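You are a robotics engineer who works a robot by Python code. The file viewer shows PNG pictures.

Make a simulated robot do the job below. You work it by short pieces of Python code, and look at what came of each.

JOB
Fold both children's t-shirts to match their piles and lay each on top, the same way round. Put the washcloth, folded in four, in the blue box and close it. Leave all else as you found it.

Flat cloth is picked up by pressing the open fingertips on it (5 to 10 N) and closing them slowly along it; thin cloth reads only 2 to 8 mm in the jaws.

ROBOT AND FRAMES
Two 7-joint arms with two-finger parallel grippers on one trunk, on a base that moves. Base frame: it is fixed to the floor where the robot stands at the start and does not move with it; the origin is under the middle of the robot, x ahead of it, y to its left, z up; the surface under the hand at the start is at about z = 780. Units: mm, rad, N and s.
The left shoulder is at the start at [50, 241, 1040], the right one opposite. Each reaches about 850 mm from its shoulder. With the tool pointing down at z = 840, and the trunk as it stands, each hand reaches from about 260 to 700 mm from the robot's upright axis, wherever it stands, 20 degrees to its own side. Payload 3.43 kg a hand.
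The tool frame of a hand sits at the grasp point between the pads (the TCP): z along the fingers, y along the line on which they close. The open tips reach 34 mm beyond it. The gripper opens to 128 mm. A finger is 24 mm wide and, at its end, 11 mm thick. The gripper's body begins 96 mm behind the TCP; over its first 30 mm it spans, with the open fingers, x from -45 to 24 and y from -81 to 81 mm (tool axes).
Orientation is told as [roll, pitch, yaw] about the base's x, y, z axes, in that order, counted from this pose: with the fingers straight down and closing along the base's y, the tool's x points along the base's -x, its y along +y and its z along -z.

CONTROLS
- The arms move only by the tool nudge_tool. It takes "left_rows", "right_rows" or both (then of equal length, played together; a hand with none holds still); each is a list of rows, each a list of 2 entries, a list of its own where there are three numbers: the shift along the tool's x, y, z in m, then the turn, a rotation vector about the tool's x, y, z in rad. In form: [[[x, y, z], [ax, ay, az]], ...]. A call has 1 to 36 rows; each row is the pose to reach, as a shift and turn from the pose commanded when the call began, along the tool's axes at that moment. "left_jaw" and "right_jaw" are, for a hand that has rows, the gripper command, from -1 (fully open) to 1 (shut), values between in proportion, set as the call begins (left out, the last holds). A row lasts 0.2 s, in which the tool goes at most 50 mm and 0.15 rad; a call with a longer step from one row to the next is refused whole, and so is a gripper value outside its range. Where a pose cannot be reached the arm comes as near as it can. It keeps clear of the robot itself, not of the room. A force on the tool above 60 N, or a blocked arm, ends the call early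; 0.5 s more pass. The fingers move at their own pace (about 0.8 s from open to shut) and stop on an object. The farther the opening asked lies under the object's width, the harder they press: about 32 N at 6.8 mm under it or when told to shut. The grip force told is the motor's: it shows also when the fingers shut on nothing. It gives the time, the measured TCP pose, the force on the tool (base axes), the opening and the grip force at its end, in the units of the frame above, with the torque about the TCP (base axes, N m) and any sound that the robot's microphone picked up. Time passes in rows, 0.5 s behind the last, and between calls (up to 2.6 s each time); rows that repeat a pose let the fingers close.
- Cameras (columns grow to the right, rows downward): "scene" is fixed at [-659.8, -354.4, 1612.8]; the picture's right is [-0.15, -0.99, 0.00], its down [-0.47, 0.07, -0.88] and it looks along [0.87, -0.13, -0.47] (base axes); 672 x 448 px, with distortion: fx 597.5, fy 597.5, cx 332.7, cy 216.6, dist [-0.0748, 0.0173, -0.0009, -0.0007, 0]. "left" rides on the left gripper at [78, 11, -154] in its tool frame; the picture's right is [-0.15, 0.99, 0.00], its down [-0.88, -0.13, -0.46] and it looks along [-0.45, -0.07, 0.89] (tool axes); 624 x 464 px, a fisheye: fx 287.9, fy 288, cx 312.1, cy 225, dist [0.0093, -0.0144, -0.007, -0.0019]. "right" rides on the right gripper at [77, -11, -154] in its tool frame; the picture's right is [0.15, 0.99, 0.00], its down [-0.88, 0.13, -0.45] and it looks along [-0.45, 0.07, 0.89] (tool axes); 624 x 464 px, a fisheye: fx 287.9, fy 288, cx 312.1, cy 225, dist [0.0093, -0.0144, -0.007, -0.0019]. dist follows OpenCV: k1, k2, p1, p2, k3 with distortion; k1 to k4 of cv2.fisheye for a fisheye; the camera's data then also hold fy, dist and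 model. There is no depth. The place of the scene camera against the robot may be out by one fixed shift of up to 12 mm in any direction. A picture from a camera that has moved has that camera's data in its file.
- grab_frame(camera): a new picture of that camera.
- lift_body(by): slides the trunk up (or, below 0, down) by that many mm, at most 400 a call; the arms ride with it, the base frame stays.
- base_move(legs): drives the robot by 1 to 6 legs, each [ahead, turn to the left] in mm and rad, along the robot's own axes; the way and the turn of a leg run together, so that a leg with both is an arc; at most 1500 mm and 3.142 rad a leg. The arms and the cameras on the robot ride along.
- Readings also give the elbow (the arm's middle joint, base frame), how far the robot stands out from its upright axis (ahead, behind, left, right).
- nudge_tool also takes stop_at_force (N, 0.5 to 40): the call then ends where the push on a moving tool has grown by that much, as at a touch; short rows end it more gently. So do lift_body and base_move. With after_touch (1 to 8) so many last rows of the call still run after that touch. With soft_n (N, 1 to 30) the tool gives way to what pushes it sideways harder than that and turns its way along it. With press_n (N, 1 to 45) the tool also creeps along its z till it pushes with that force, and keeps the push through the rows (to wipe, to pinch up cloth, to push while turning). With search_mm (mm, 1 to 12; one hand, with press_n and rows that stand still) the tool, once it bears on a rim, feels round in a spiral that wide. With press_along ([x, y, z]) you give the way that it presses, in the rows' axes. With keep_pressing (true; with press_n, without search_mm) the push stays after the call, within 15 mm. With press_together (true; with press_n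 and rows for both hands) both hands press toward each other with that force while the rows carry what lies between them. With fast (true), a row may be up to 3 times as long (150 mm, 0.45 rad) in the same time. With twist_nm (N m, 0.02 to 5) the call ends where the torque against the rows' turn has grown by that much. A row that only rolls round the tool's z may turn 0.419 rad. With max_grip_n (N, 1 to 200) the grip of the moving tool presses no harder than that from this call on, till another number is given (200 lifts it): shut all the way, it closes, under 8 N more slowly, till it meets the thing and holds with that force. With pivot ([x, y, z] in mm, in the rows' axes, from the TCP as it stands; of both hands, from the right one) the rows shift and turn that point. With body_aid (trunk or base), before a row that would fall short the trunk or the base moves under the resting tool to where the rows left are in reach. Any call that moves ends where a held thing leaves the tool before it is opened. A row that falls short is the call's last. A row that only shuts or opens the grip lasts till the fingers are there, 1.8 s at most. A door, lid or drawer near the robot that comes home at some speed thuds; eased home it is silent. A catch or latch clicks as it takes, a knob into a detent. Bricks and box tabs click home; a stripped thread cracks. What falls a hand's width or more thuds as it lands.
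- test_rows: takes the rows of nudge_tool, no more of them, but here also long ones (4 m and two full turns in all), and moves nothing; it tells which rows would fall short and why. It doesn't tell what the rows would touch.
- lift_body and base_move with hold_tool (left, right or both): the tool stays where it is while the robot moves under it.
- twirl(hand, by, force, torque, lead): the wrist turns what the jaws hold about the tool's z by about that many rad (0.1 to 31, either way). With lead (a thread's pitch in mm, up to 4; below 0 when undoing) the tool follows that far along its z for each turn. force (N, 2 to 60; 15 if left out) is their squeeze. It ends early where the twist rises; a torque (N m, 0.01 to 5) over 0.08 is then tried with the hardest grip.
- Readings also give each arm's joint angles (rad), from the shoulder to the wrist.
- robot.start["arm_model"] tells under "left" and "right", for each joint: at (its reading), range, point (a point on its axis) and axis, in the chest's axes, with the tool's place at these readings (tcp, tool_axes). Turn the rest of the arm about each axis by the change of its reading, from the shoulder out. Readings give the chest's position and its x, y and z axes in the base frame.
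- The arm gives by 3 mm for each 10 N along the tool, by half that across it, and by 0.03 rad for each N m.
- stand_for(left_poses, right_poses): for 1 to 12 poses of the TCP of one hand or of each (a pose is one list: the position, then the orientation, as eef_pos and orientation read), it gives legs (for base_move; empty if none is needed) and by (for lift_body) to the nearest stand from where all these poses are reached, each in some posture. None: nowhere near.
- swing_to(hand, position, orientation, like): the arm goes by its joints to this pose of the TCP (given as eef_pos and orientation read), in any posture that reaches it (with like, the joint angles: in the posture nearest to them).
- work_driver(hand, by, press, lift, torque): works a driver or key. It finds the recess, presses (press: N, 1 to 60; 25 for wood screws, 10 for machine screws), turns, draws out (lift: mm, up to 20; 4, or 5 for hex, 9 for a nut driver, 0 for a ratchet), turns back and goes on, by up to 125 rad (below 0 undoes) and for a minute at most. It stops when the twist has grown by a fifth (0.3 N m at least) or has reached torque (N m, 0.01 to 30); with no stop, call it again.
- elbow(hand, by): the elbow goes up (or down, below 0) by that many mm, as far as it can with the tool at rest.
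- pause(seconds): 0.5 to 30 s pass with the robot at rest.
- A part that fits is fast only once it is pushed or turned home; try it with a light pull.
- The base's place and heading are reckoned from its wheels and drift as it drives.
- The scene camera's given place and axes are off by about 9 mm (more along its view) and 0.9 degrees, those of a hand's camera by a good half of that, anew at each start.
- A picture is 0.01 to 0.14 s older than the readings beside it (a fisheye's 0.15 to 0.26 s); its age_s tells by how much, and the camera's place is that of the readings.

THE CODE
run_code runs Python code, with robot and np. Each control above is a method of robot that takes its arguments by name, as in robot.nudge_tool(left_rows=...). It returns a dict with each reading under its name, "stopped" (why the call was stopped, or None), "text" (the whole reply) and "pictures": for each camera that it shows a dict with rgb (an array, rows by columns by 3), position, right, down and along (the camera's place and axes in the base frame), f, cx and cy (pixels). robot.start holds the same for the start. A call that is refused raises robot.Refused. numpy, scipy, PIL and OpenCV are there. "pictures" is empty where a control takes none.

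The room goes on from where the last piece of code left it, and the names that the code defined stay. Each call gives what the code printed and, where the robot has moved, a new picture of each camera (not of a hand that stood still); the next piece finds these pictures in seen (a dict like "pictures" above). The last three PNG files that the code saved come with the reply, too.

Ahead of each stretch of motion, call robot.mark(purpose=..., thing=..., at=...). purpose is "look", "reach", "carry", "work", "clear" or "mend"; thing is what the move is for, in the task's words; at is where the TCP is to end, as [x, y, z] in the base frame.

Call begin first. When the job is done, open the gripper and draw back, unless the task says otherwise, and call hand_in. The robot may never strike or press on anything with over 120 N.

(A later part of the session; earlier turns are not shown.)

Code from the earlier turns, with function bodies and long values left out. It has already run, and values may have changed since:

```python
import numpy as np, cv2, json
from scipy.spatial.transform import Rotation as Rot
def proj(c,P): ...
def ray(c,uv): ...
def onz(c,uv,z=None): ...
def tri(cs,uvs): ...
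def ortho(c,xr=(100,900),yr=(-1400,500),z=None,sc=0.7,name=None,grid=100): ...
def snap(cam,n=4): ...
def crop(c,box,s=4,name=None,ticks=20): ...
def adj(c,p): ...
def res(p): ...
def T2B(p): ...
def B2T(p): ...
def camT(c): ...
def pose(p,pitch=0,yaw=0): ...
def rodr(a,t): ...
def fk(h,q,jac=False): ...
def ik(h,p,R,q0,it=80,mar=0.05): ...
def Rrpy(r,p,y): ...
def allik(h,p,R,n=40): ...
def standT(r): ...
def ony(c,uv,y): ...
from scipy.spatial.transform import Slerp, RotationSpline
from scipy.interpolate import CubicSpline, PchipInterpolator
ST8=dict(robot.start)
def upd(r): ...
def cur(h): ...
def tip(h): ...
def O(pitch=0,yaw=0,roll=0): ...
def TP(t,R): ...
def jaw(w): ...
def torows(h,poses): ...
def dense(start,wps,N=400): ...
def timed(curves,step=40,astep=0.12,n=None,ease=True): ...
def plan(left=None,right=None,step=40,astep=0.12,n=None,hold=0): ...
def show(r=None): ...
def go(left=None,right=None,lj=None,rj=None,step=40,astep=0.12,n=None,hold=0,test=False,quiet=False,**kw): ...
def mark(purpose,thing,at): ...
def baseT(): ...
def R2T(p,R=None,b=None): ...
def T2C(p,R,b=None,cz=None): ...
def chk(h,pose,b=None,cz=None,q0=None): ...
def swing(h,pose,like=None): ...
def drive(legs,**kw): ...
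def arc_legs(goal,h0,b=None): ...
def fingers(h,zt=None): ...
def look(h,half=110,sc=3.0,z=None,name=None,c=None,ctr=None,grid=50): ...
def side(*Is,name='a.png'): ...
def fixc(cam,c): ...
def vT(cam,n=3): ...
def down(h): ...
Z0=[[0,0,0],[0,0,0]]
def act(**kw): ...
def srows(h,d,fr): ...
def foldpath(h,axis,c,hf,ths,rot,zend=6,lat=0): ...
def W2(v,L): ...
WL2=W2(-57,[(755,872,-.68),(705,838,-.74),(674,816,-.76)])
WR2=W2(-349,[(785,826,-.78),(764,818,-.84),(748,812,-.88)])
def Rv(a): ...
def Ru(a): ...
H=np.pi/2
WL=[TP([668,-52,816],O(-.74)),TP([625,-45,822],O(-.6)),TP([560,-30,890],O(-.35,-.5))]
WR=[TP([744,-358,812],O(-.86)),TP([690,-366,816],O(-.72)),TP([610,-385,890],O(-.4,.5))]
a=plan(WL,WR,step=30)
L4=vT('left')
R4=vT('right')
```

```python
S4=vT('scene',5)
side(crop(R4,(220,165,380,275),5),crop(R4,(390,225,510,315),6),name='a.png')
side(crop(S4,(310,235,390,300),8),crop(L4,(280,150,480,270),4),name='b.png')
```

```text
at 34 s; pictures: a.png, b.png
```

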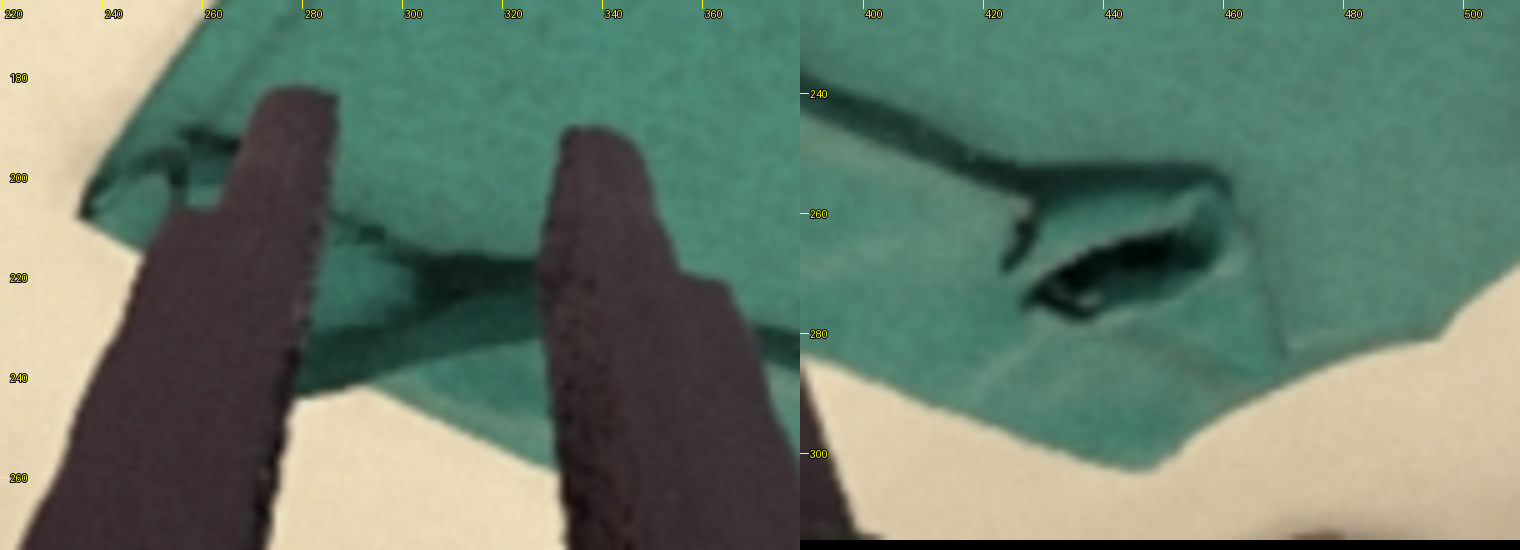

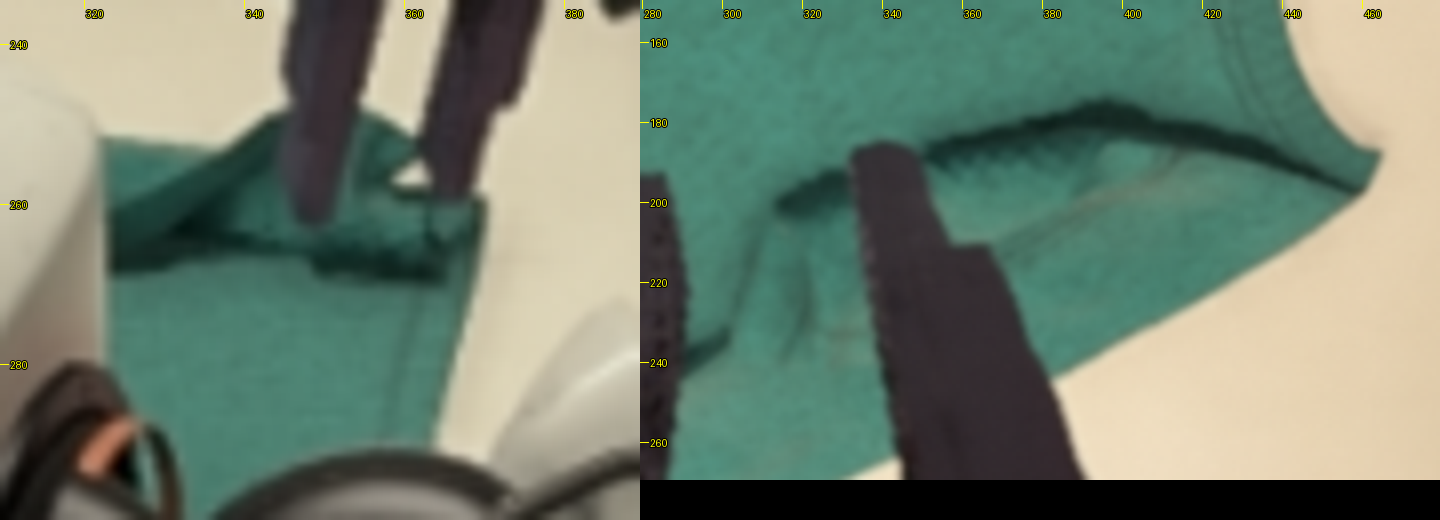

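```python
mark('reach','green t-shirt',[690,-40,910])
drive([[0,0.22]])
WL=[TP([690,-45,880],O(-.25,-H))];WR=[TP([770,-370,880],O(-.25,H))]
go(WL,WR,test=True)
go(WL,WR)
L5=vT('left');R5=vT('right')
ortho(L5,xr=(380,900),yr=(-480,160),sc=1.6,z=785,name='a.png',grid=50);ortho(R5,xr=(380,900),yr=(-480,160),sc=1.6,z=785,name='b.png',grid=50)
```

```text
left tip [509.9  52.1 889.7] rpy [ 0.   -0.35 -0.29] w 30.0 g 0.0 F [-1.3 -0.5  1.7] q [ 2.29  1.23 -1.92  2.39  1.74 -1.38  0.75]
right tip [ 635.  -282.8  889.5] rpy [-0.   -0.4   0.72] w 29.6 g 0.1 F [ 0.5  0.2 -0.8] q [ 2.17  0.79 -1.94  2.06  1.74 -1.12  0.62]
base [ 157. -216.] 0.111 chest z 1039.5 t 35.4
13 rows: every row is in reach
  > left joints allow a turn about the tool's z of: [2.094, -4.189]
  > right joints allow a turn about the tool's z of: [4.189, -1.92]
left tip [689.  -45.6 880.4] rpy [-0.   -0.25 -1.57] w 30.0 g 0.0 F [-1.7 -0.5  0.1] q [ 1.87  0.49 -1.75  1.27  2.04 -1.47 -0.93]
right tip [ 769.5 -369.3  879.9] rpy [-0.   -0.25  1.57] w 29.6 g 0.0 F [-0.9 -0.3 -0.3] q [ 1.88  0.61 -1.8   1.09  2.03 -1.5  -1.  ]
base [ 157. -216.] 0.111 chest z 1040.2 t 38.4
at 38 s; pictures: scene, right, left, a.png, b.png
```

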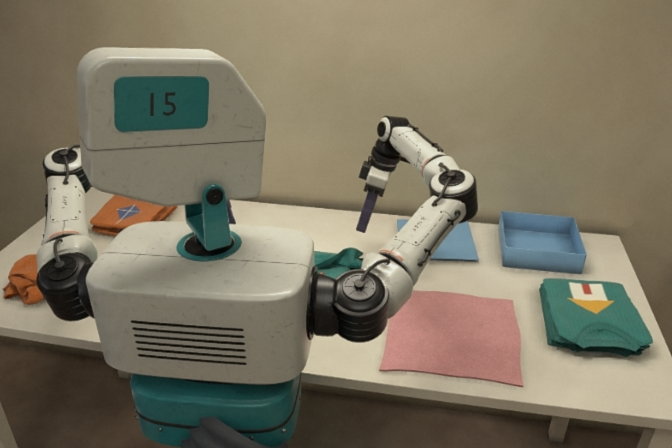

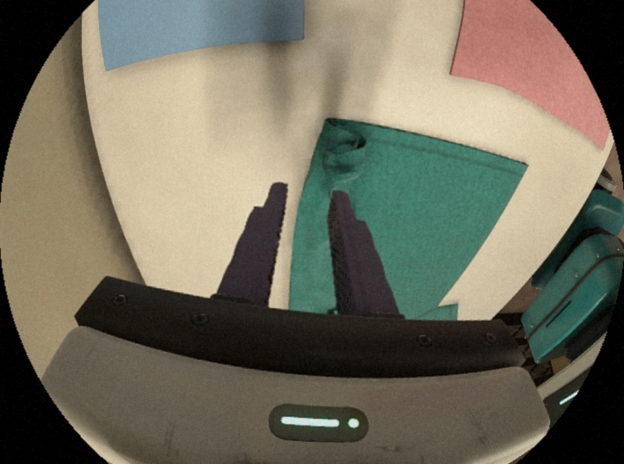

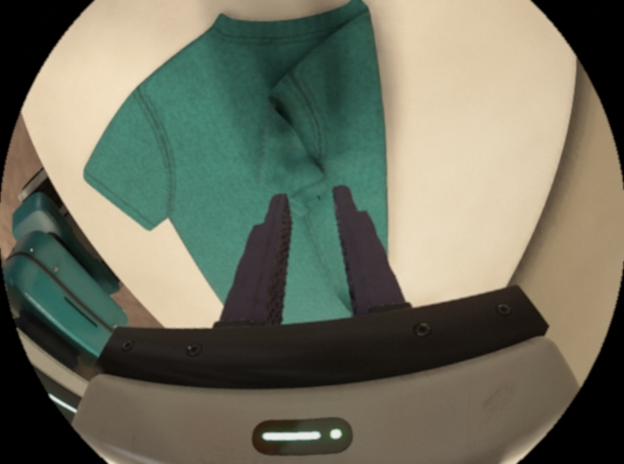

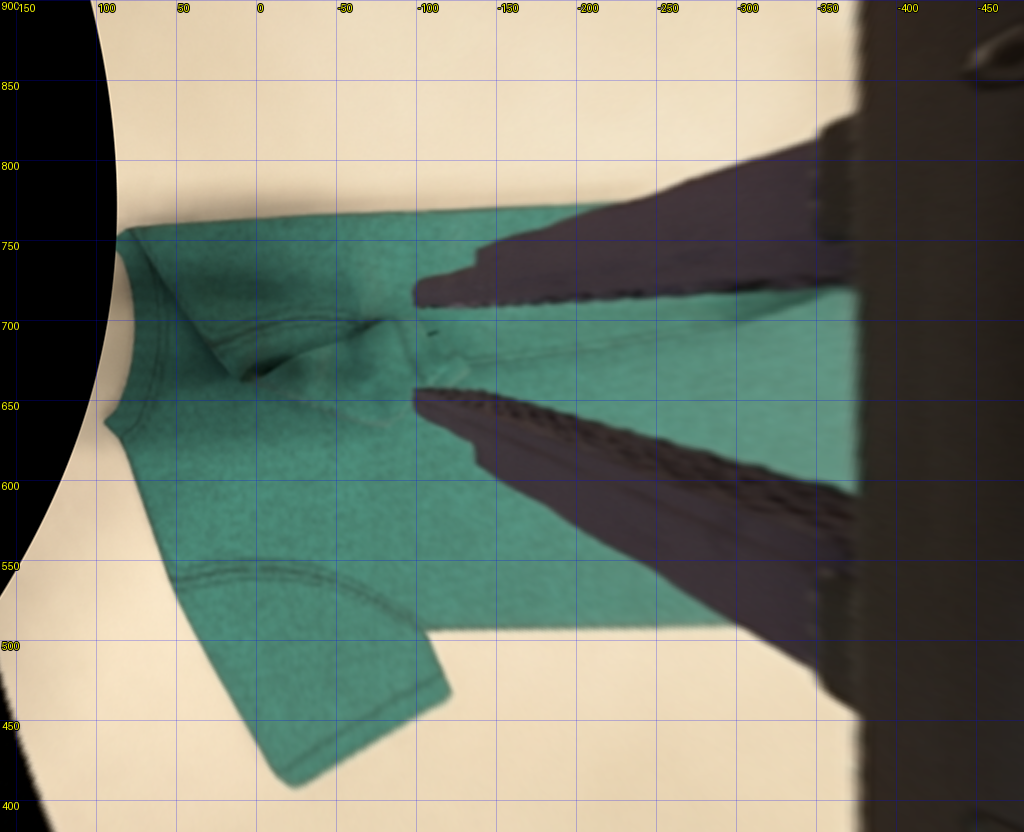

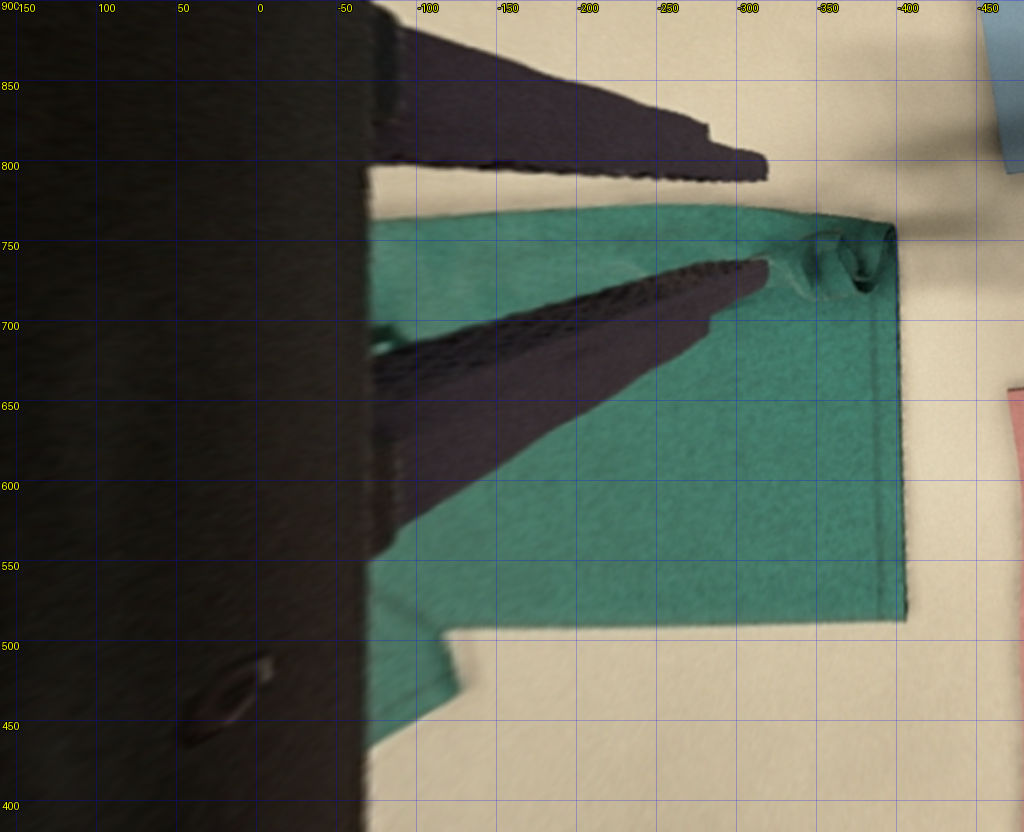

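```python
S5=vT('scene',5)
side(crop(R5,(300,105,400,215),7,ticks=10),crop(L5,(240,50,360,240),4,ticks=10),name='a.png')
crop(S5,(310,235,385,295),10,'b.png',10)
```

```text
at 38 s; pictures: a.png, b.png
```

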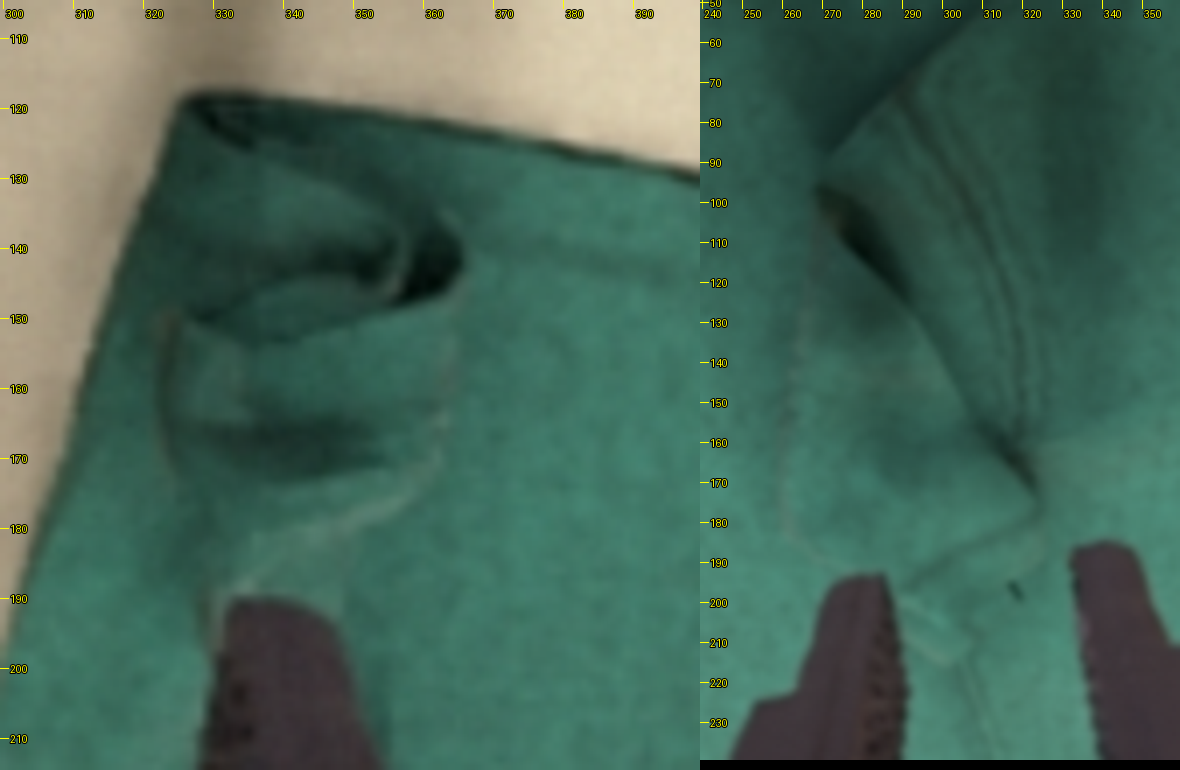

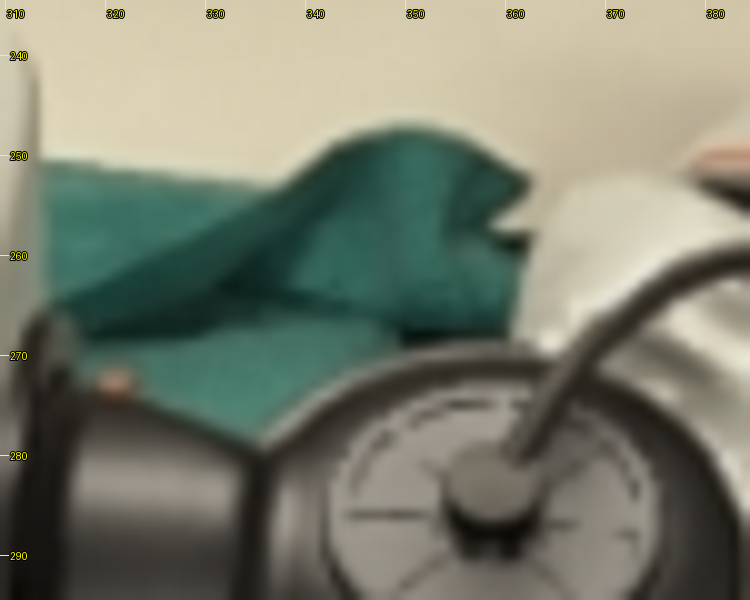

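```python
print(tri([R5,S5],[(326,150),(362.5,252.5)]),tri([R5,S5],[(323,168),(350,247)]),tri([R5,S5],[(326,118.5),(368,259)]))
print(onz(S5,[(368,259)],786),onz(R5,[(326,118.5)],786))
for t,ph in(([752,-362,803],0),([690,-385,800],-.8)):
    print(chk('right',TP(t,Rv(ph)@O(-.25,H))))
```

```text
(array([ 756.2 , -385.16,  814.52]), [5.050645910199619, 5.050645910199862]) (array([ 757.32, -360.27,  821.41]), [4.158035199231317, 4.1580351992313656]) (array([ 760.07, -402.43,  792.17]), [1.6299665341957577, 1.629966534195719])
[[ 768.6  -402.95  786.  ]] [[ 759.69 -398.5   786.  ]]
(array([ 1.75,  0.67, -1.81,  1.24,  1.95, -1.35, -0.94]), np.float64(0.0), np.float64(0.0), array([ 302., -418.,   41.]))
(array([ 2.12,  1.11, -2.42,  2.34,  0.57, -0.81,  0.12]), np.float64(0.0), np.float64(0.0), array([ 185., -514.,   64.]))
at 38 s; pictures: none, as the robot has not moved
```

```python
mark('mend','green t-shirt',[742,-375,837])
go(right=[TP([748,-369,840],O(-.25,H)),TP([743,-368,804],O(-.25,H))],rj=42,step=25,quiet=True)
r=act(right_rows=[Z0],right_jaw=1)
```

```text
> right joints allow a turn about the tool's z of: [4.189, -2.094]
left tip [689.9 -44.4 880.2] rpy [ 0.   -0.25 -1.57] w 30.0 g 0.0 F [-0.7 -1.4  0.3] q [ 1.89  0.49 -1.78  1.26  2.06 -1.46 -0.93]
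right tip [ 743.7 -368.2  803.6] rpy [-0.   -0.25  1.57] w 2.3 g 31.5 F [-0.   0.3  1. ] q [ 1.8   0.71 -1.86  1.32  1.97 -1.32 -0.92]
base [ 157. -216.] 0.111 chest z 1039.3 t 41.2
at 41 s; pictures: scene, right
```

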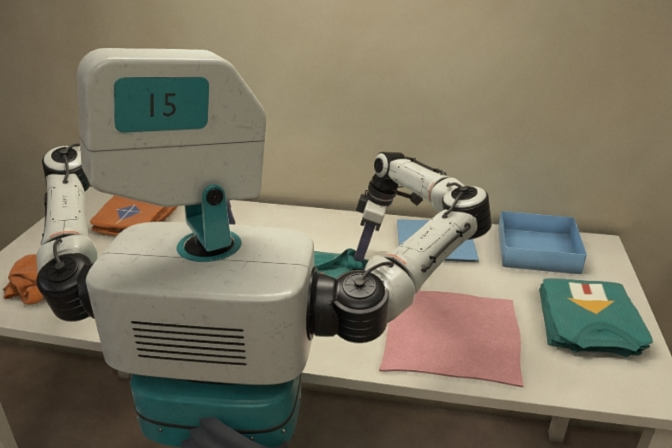

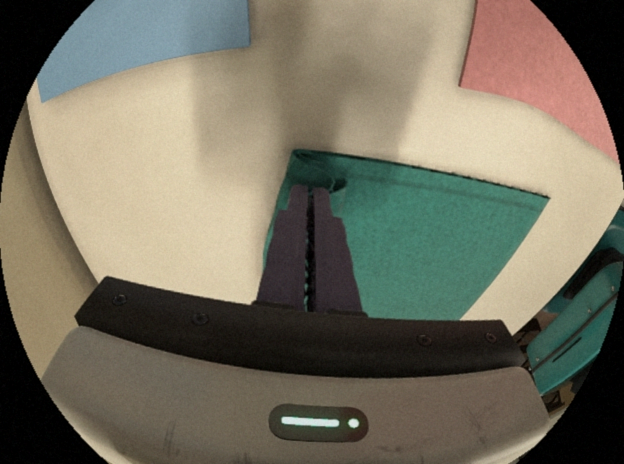

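```python
WR=[TP([765,-376,835],Rv(0)@O(-.25,H)),TP([762,-382,850],Rv(-.15)@O(-.25,H)),TP([725,-385,832],Rv(-.55)@O(-.25,H)),TP([698,-385,802],Rv(-.8)@O(-.2,H))]
go(right=WR,step=25,test=True)
mark('mend','green t-shirt',WR[-1][0])
go(right=WR,step=25)
```

```text
11 rows: every row is in reach
  > right joints allow a turn about the tool's z of: [3.316, -3.142]
left tip [689.8 -44.4 880. ] rpy [ 0.   -0.25 -1.57] w 30.0 g 0.1 F [-0.6 -1.5  0.6] q [ 1.89  0.49 -1.78  1.27  2.06 -1.45 -0.93]
right tip [ 697.7 -385.3  802.8] rpy [-0.81 -0.14  1.72] w 2.3 g 32.0 F [-1.5  1.2 -1. ] q [ 1.81  1.16 -2.05  2.33  0.63 -0.98 -0.03]
base [ 157. -216.] 0.111 chest z 1041.4 t 43.9
at 44 s; pictures: scene, right
```

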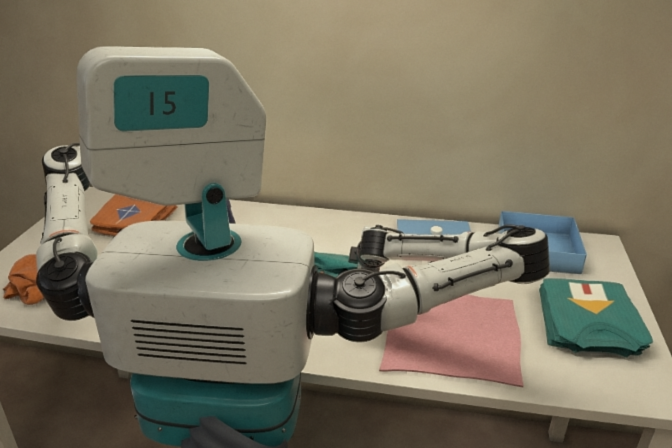

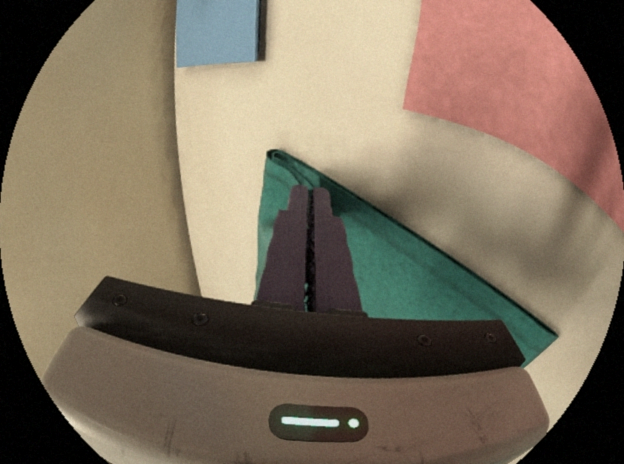

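```python
Ol=O(-.4,-H);Or=O(-.4,H)
WR=[TP([690,-385,805],Rv(-.78)@O(-.2,H)),TP([655,-385,815],Rv(-.6)@O(-.25,H)),TP([570,-382,850],Rv(-.15)@O(-.35,H)),TP([536,-380,806],Or)]
WL=[TP([660,-44,878],O(-.26,-H)),TP([600,-43,872],O(-.3,-H)),TP([490,-42,855],O(-.38,-H)),TP([446,-42,806],Ol)]
a=plan(WL,WR,step=35)
for k in a: a[k]=[Z0]+a[k]
print(robot.test_rows(**a)['text'])
mark('reach','green t-shirt',WL[-1][0])
r=act(**a,right_jaw=jaw(30))
L6=vT('left');R6=vT('right')
side(look('left',c=L6,z=782),look('right',c=R6,z=782))
```

```text
every row is in reach
  > left joints allow a turn about the tool's z of: [2.443, -3.665]
  > right joints allow a turn about the tool's z of: [3.665, -2.443]
left tip [446.1 -41.6 806.5] rpy [ 0.01 -0.4  -1.58] w 30.0 g 0.0 F [ 0.7 -0.7  2.2] q [ 1.89  1.16 -1.86  2.38  1.86 -1.13 -0.54]
right tip [ 535.5 -379.6  805.8] rpy [-0.   -0.41  1.57] w 30.4 g 0.1 F [ 0.4  0.3 -0.2] q [ 2.    1.3  -1.99  2.25  1.88 -1.15 -0.59]
base [ 157. -216.] 0.111 chest z 1039.8 t 47.0
at 47 s; pictures: scene, right, left, a.png
```

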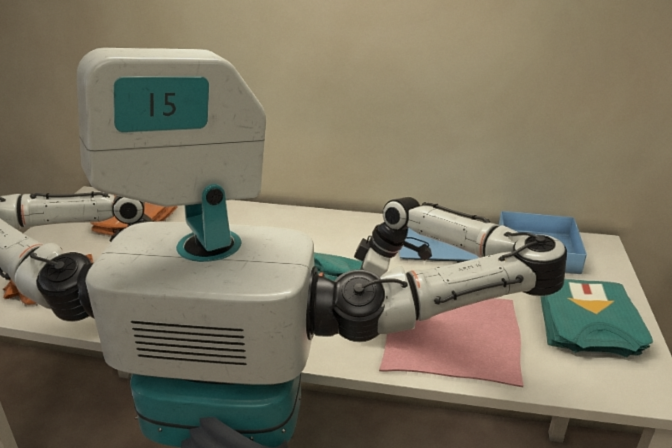

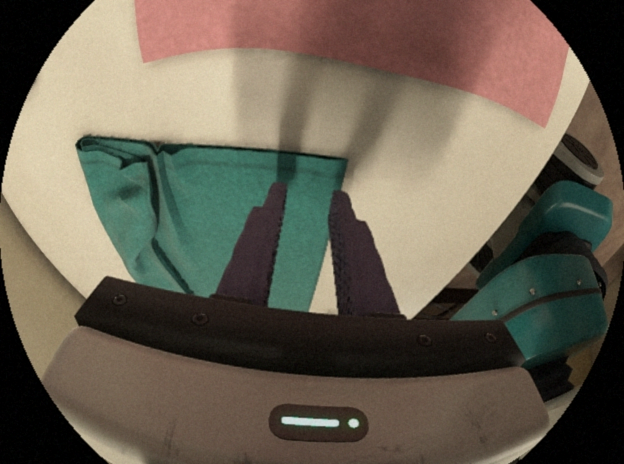

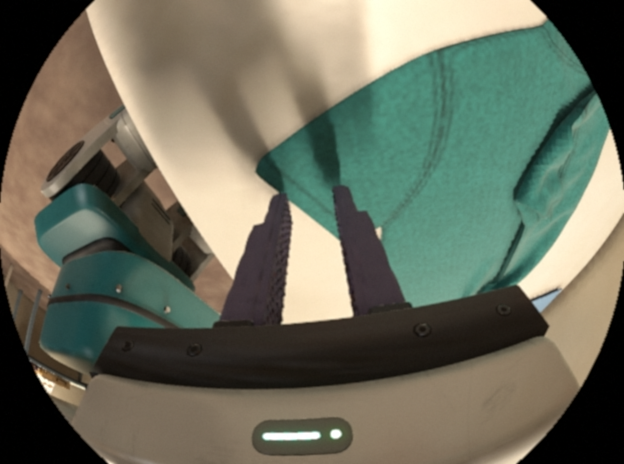

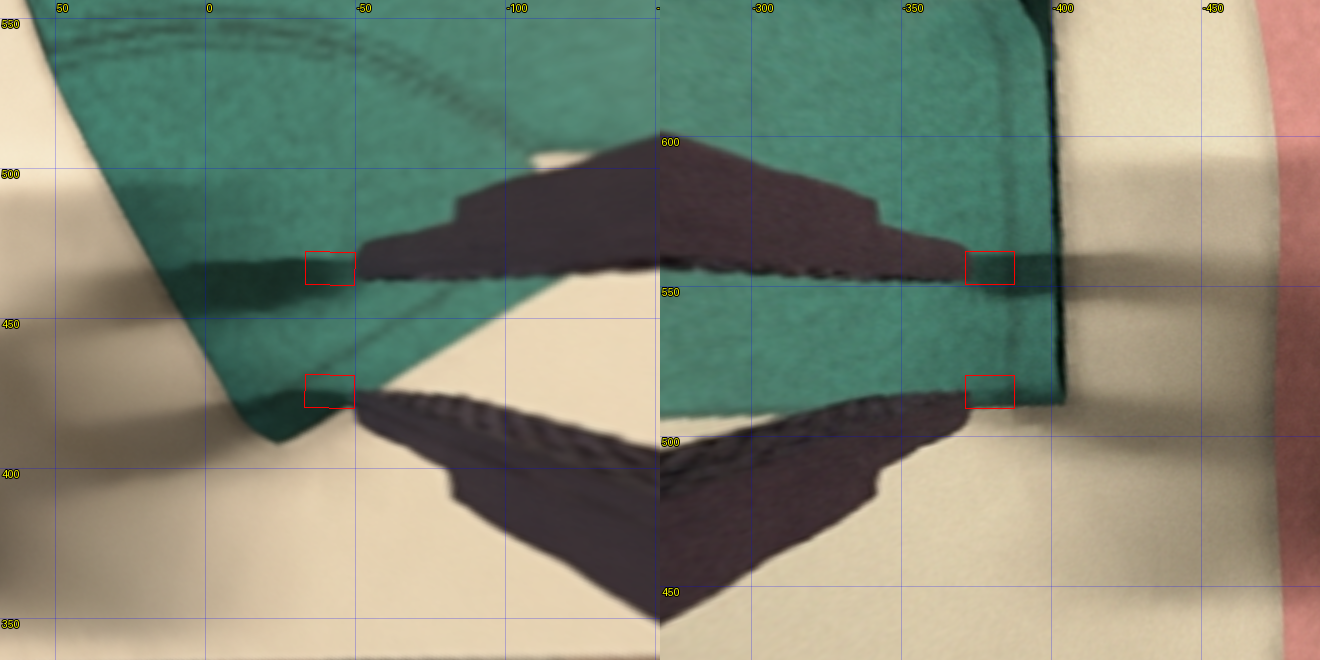

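```python
def pinch(hs,shift,force=7,pre=4,grip=30):
    a={h+'_rows':[Z0]*pre for h in hs}
    r=upd(robot.nudge_tool(**a,press_n=force,press_along=down(hs[0])))
    print('pressed',[(h,tip(h)[2].round(1),ST8[h+'_contact_force'][2]) for h in hs])
    for h in hs:
        if ST8[h+'_contact_force'][2]<4.5:
            r=upd(robot.nudge_tool(**{h+'_rows':[Z0]*3},press_n=force+1,press_along=down(h)));print(' more',h,tip(h)[2].round(1),ST8[h+'_contact_force'][2])
    a={}
    for h,d in zip(hs,shift): a[h+'_rows']=srows(h,d,[.25,.6,.9,1,1,1]);a[h+'_jaw']=1
    return act(**a,max_grip_n=grip,press_n=force,press_along=down(hs[0]))
mark('reach','green t-shirt',TP([446,-40,786],Ol)[0])
go(left=[TP([446,-39,787],Ol)],right=[TP([536,-381,787],Or)],n=3,quiet=True)
r=pinch(['left','right'],[[12,0,0],[12,0,0]])
```

```text
pressed [('left', np.float64(786.2), 7.3), ('right', np.float64(786.0), 6.8)]
  > left joints allow a turn about the tool's z of: [2.443, -3.665]
  > right joints allow a turn about the tool's z of: [3.665, -2.269]
left tip [457.5 -38.4 786.3] rpy [-0.   -0.4  -1.57] w 2.0 g 7.6 F [-1.6 -0.7  6.3] q [ 1.83  1.14 -1.88  2.33  1.82 -1.1  -0.58]
right tip [ 547.6 -380.9  786.1] rpy [-0.   -0.4   1.58] w 2.7 g 6.7 F [-1.7 -0.8  7.8] q [ 1.94  1.27 -2.    2.2   1.85 -1.11 -0.64]
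base [ 157. -216.] 0.111 chest z 1039.8 t 50.4
at 51 s; pictures: scene, right, left
```

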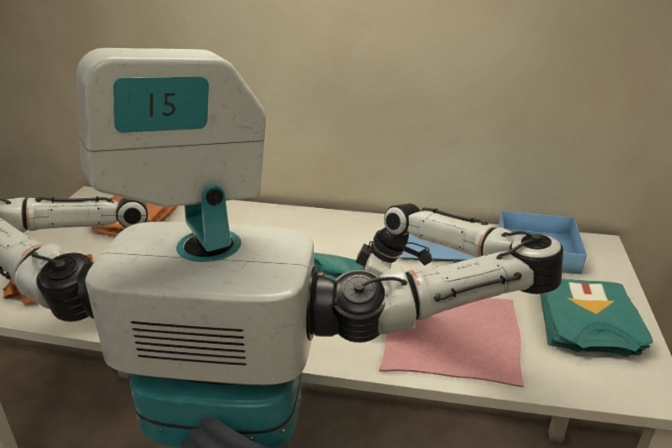

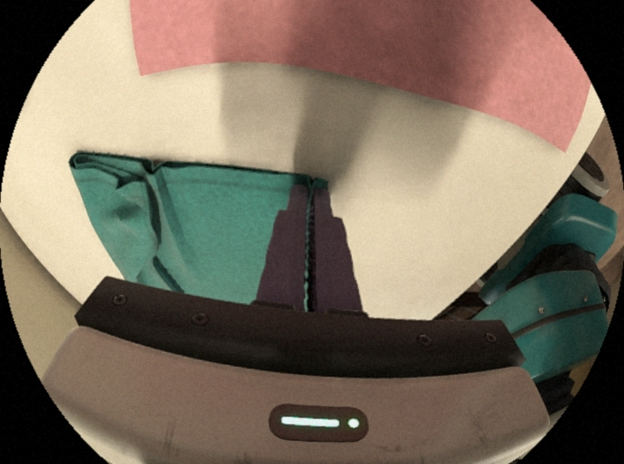

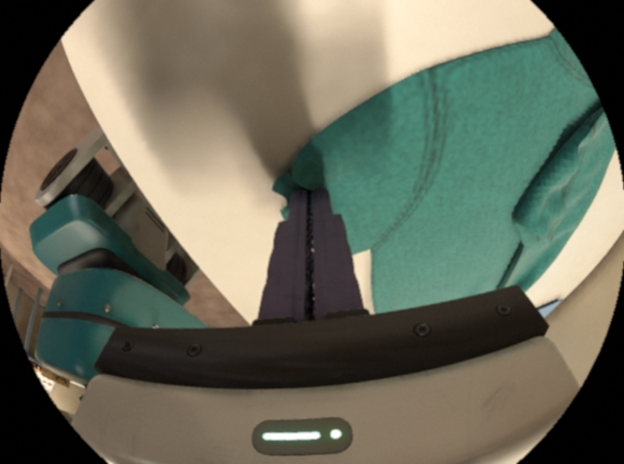

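```python
R7=vT('right');print(onz(R7,[(70,160)],786))
WL=[TP([470,-38,828],Rv(.05)@O(-.38,-H)),TP([520,-38,872],Rv(.15)@O(-.33,-H)),TP([580,-38,886],Rv(.28)@O(-.28,-H)),TP([640,-38,862],Rv(.38)@O(-.22,-H)),TP([678,-38,822],Rv(.42)@O(-.18,-H))]
WR=[TP([551,-381,798],Rv(.1)@O(-.38,H)),TP([564,-382,810],Rv(.25)@O(-.33,H)),TP([581,-383,815],Rv(.42)@O(-.28,H)),TP([596,-384,811],Rv(.58)@O(-.22,H)),TP([606,-385,804],Rv(.68)@O(-.18,H))]
print(chk('left',WL[-1]),chk('right',WR[-1]))
def dense2(starts,wl,N=400):
    "two hands through waypoints of the same index at the same time"
    Ws=[[s]+list(w) for s,w in zip(starts,wl)];ds=[]
    for W in Ws:
        P=np.array([p+34*R[:,2] for p,R in W]);Rs=Rot.from_matrix([R for p,R in W])
        ds.append(np.hypot(np.linalg.norm(np.diff(P,axis=0),axis=1),(Rs[:-1].inv()*Rs[1:]).magnitude()*250))
    t=np.concatenate([[0],np.cumsum(np.maximum(np.max(ds,0),1e-3))]);t/=t[-1];s=np.linspace(0,1,N);out=[]
    for W in Ws:
        P=np.array([p+34*R[:,2] for p,R in W]);RR=Slerp(t,Rot.from_matrix([R for p,R in W]))(s)
        out.append((PchipInterpolator(t,P)(s)-34*RR.as_matrix()[:,:,2],RR))
    return out
def plan(left=None,right=None,step=40,astep=0.12,n=None,hold=0):
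    hs=[(h,w) for h,w in(('left',left),('right',right)) if w is not None]
    if len(hs)==2 and len(left)==len(right): cv=dense2([cur('left'),cur('right')],[left,right])
    else: cv=[dense(cur(h),w) for h,w in hs]
    seq=timed(cv,step,astep,n)
    return {h+'_rows':torows(h,s+[s[-1]]*hold) for (h,w),s in zip(hs,seq)}
go(WL,WR,step=22,test=True)
```

```text
[[ 749.9  -396.86  786.  ]]
(array([ 1.65,  0.03, -1.78,  0.35,  2.07, -1.94, -1.28]), np.float64(0.0), np.float64(0.0), array([360., 229.,  20.])) (array([ 1.63,  0.61, -1.78,  1.1 ,  2.24, -1.88, -0.87]), np.float64(0.0), np.float64(0.0), array([ 315., -403.,   10.]))
16 rows: every row is in reach
at 51 s; pictures: scene
```

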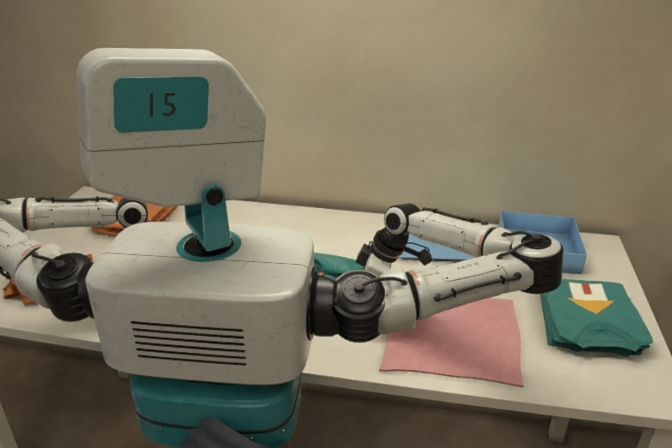

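```python
WL=[TP([470,-38,828],Rv(.05)@O(-.38,-H)),TP([518,-38,870],Rv(.15)@O(-.33,-H)),TP([576,-38,883],Rv(.24)@O(-.28,-H)),TP([634,-38,860],Rv(.32)@O(-.22,-H)),TP([670,-38,822],Rv(.36)@O(-.18,-H))]
mark('work','green t-shirt',WL[-1][0])
go(WL,WR,step=22,lj=0,rj=0)
L5=vT('left');R5=vT('right')
ortho(L5,xr=(450,850),yr=(-480,160),sc=1.8,z=785,name='a.png',grid=50);ortho(R5,xr=(450,850),yr=(-480,160),sc=1.8,z=785,name='b.png',grid=50)
```

```text
> left joints allow a turn about the tool's z of: [1.92, -4.189]
  > right joints allow a turn about the tool's z of: [4.014, -2.094]
left tip [670.1 -37.9 819.2] rpy [-0.37 -0.17 -1.51] w 2.0 g 6.4 F [-0.5 -0.6  0.5] q [ 1.71  0.22 -1.82  0.76  2.14 -1.77 -1.11]
right tip [ 607.6 -385.1  801.8] rpy [ 0.69 -0.13  1.45] w 2.3 g 6.8 F [ 1.7 -0.1  1.6] q [ 1.73  0.59 -1.99  1.11  2.36 -1.81 -0.92]
base [ 157. -216.] 0.111 chest z 1039.0 t 54.3
at 54 s; pictures: scene, right, left, a.png, b.png
```

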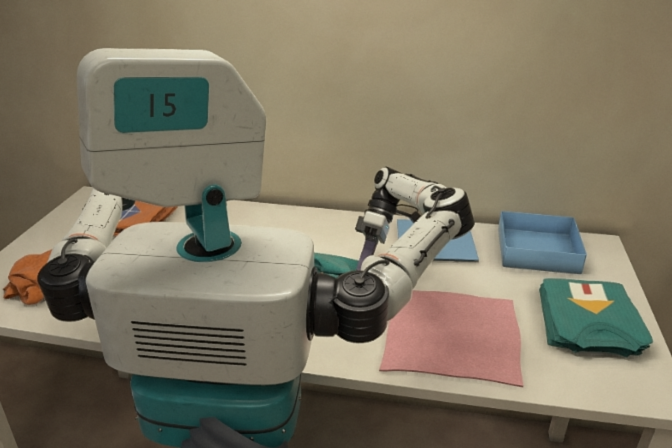

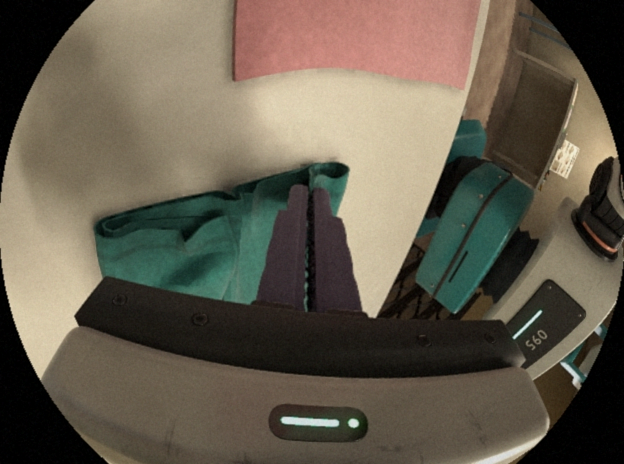

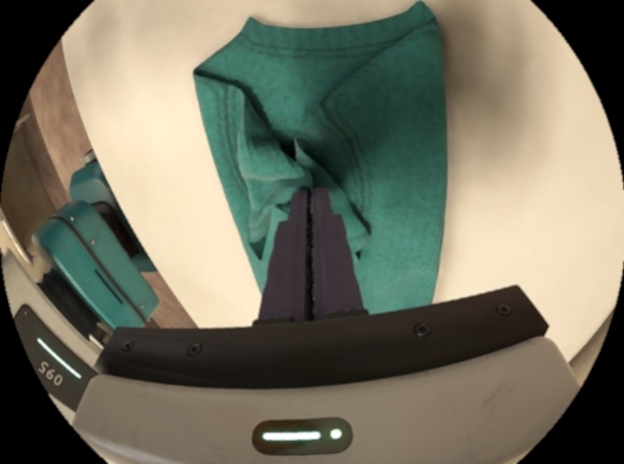

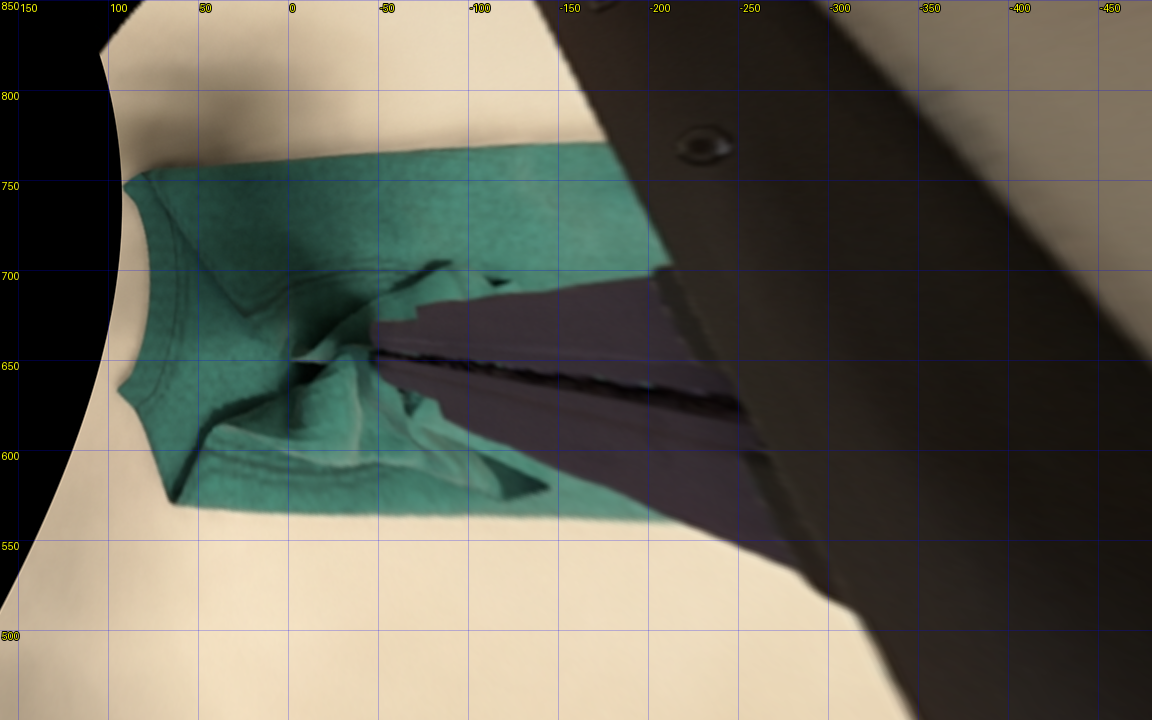

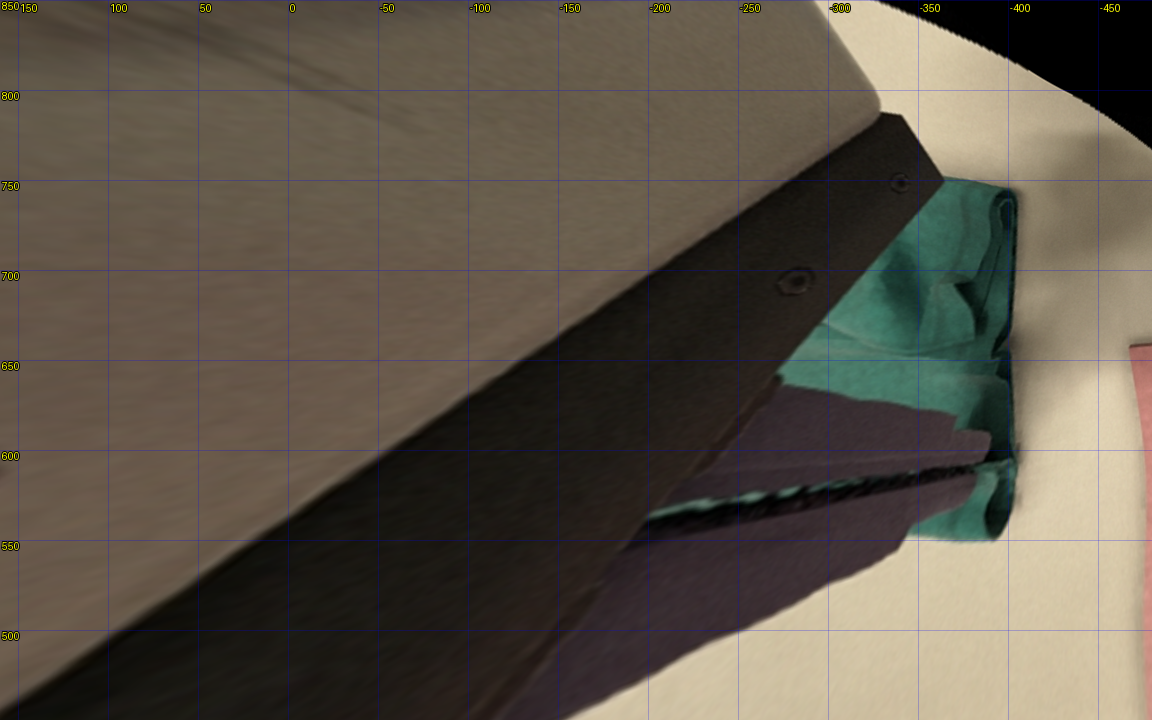

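```python
WL=[TP([690,-38,818],Rv(.3)@O(-.18,-H))];WR=[TP([643,-385,802],Rv(.58)@O(-.18,H))]
print(chk('left',WL[-1]),chk('right',WR[-1]))
mark('work','green t-shirt',WL[-1][0])
go(WL,WR,n=4)
L5=vT('left');R5=vT('right')
side(ortho(L5,xr=(500,820),yr=(-250,130),sc=2,z=785,grid=50),ortho(R5,xr=(500,820),yr=(-450,-200),sc=2,z=785,grid=50))
```

```text
(array([ 1.69,  0.17, -1.76,  0.66,  2.05, -1.77, -1.16]), np.float64(0.0), np.float64(0.0), array([357., 275.,  32.])) (array([ 1.65,  0.56, -1.79,  0.99,  2.18, -1.86, -0.95]), np.float64(0.0), np.float64(0.0), array([ 323., -389.,   16.]))
  > left joints allow a turn about the tool's z of: [1.92, -4.363]
  > right joints allow a turn about the tool's z of: [4.189, -2.094]
left tip [690.8 -38.  818.2] rpy [-0.3  -0.17 -1.51] w 2.0 g 6.9 F [ 0.2 -0.5 -1. ] q [ 1.71  0.19 -1.81  0.7   2.1  -1.75 -1.14]
right tip [ 642.6 -385.2  801.8] rpy [ 0.59 -0.15  1.48] w 2.3 g 6.6 F [1.2 0.9 0.5] q [ 1.73  0.55 -1.96  1.01  2.3  -1.79 -0.99]
base [ 157. -216.] 0.111 chest z 1039.0 t 55.5
at 56 s; pictures: scene, right, left, a.png
```

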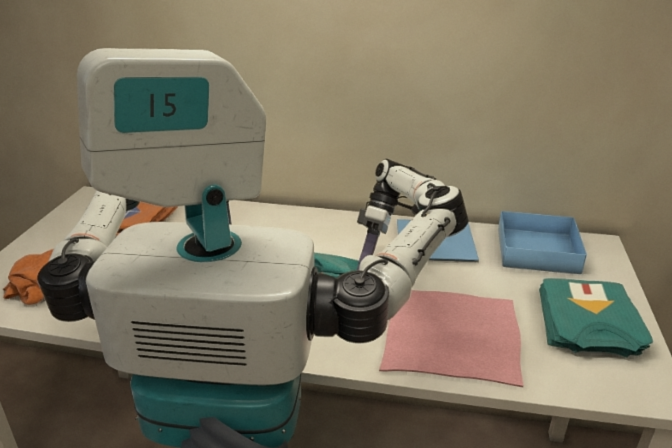

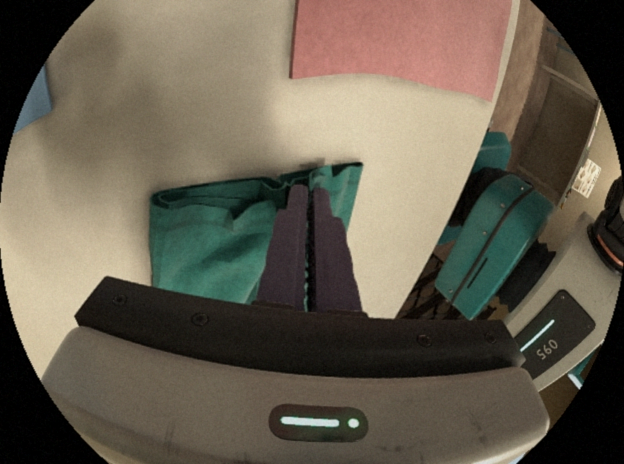

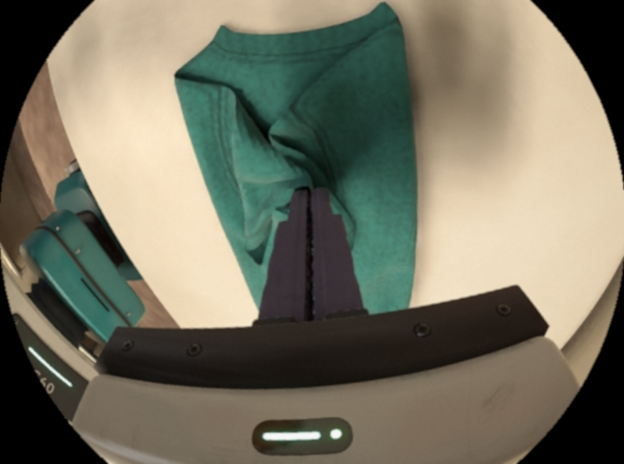

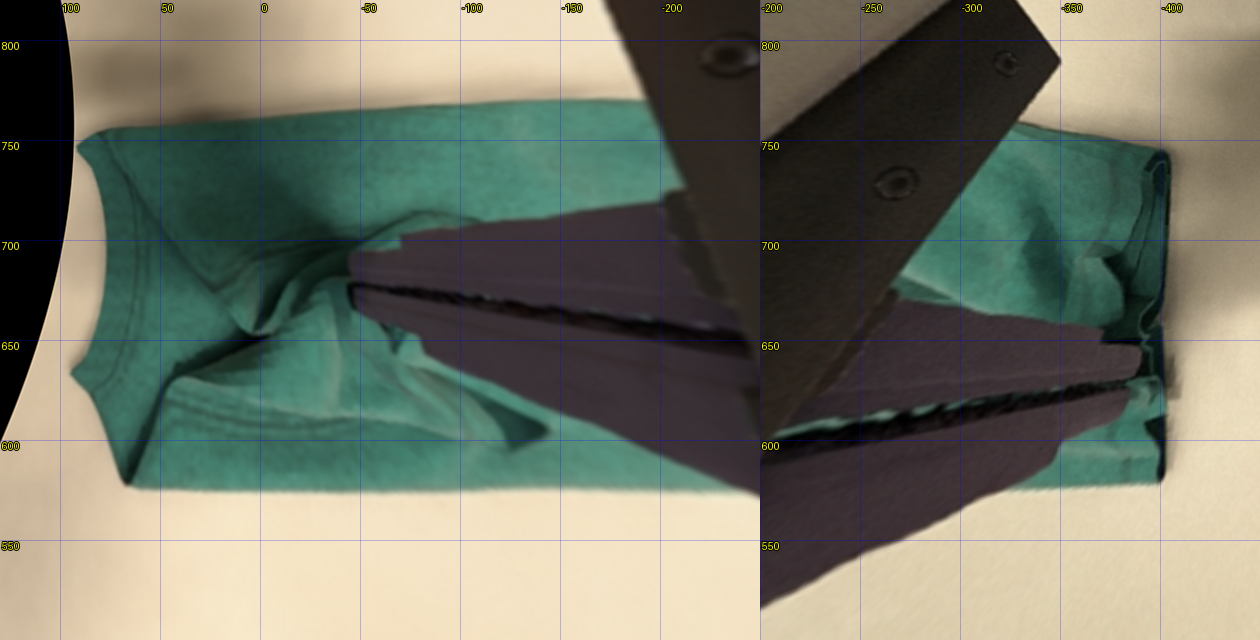

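```python
tl=tip('left');tr=tip('right')
WL=[TP(tl+[4,0,25],Rv(.25)@O(-.18,-H)),TP([670,10,900],O(-.2,-1.2))]
WR=[TP(tr+[16,-3,24],Rv(.5)@O(-.18,H)),TP([680,-330,910],O(-.25,1.2))]
a=plan(WL,WR,step=30)
for k in a: a[k]=[Z0,Z0]+a[k]
print(robot.test_rows(**a)['text'])
mark('clear','green t-shirt',WL[-1][0])
r=act(**a,left_jaw=jaw(34),right_jaw=jaw(34))
L5=vT('left');R5=vT('right')
ortho(L5,xr=(500,820),yr=(-450,150),sc=2,z=785,name='a.png',grid=50);ortho(R5,xr=(500,820),yr=(-450,150),sc=2,z=785,name='b.png',grid=50)
```

```text
every row is in reach
  > left joints allow a turn about the tool's z of: [2.443, -3.84]
  > right joints allow a turn about the tool's z of: [3.491, -2.793]
left tip [669.6   9.5 900.1] rpy [-0.  -0.2 -1.2] w 33.9 g 0.0 F [ 0.5 -1.5  0.4] q [ 2.02  0.64 -1.87  1.45  2.04 -1.43 -0.56]
right tip [ 679.9 -329.7  910.4] rpy [-0.   -0.25  1.2 ] w 34.3 g 0.1 F [ 0.7 -0.5  1.2] q [ 2.17  0.74 -1.98  1.66  2.06 -1.31 -0.27]
base [ 157. -216.] 0.111 chest z 1039.4 t 59.0
at 59 s; pictures: scene, right, left, a.png, b.png
```

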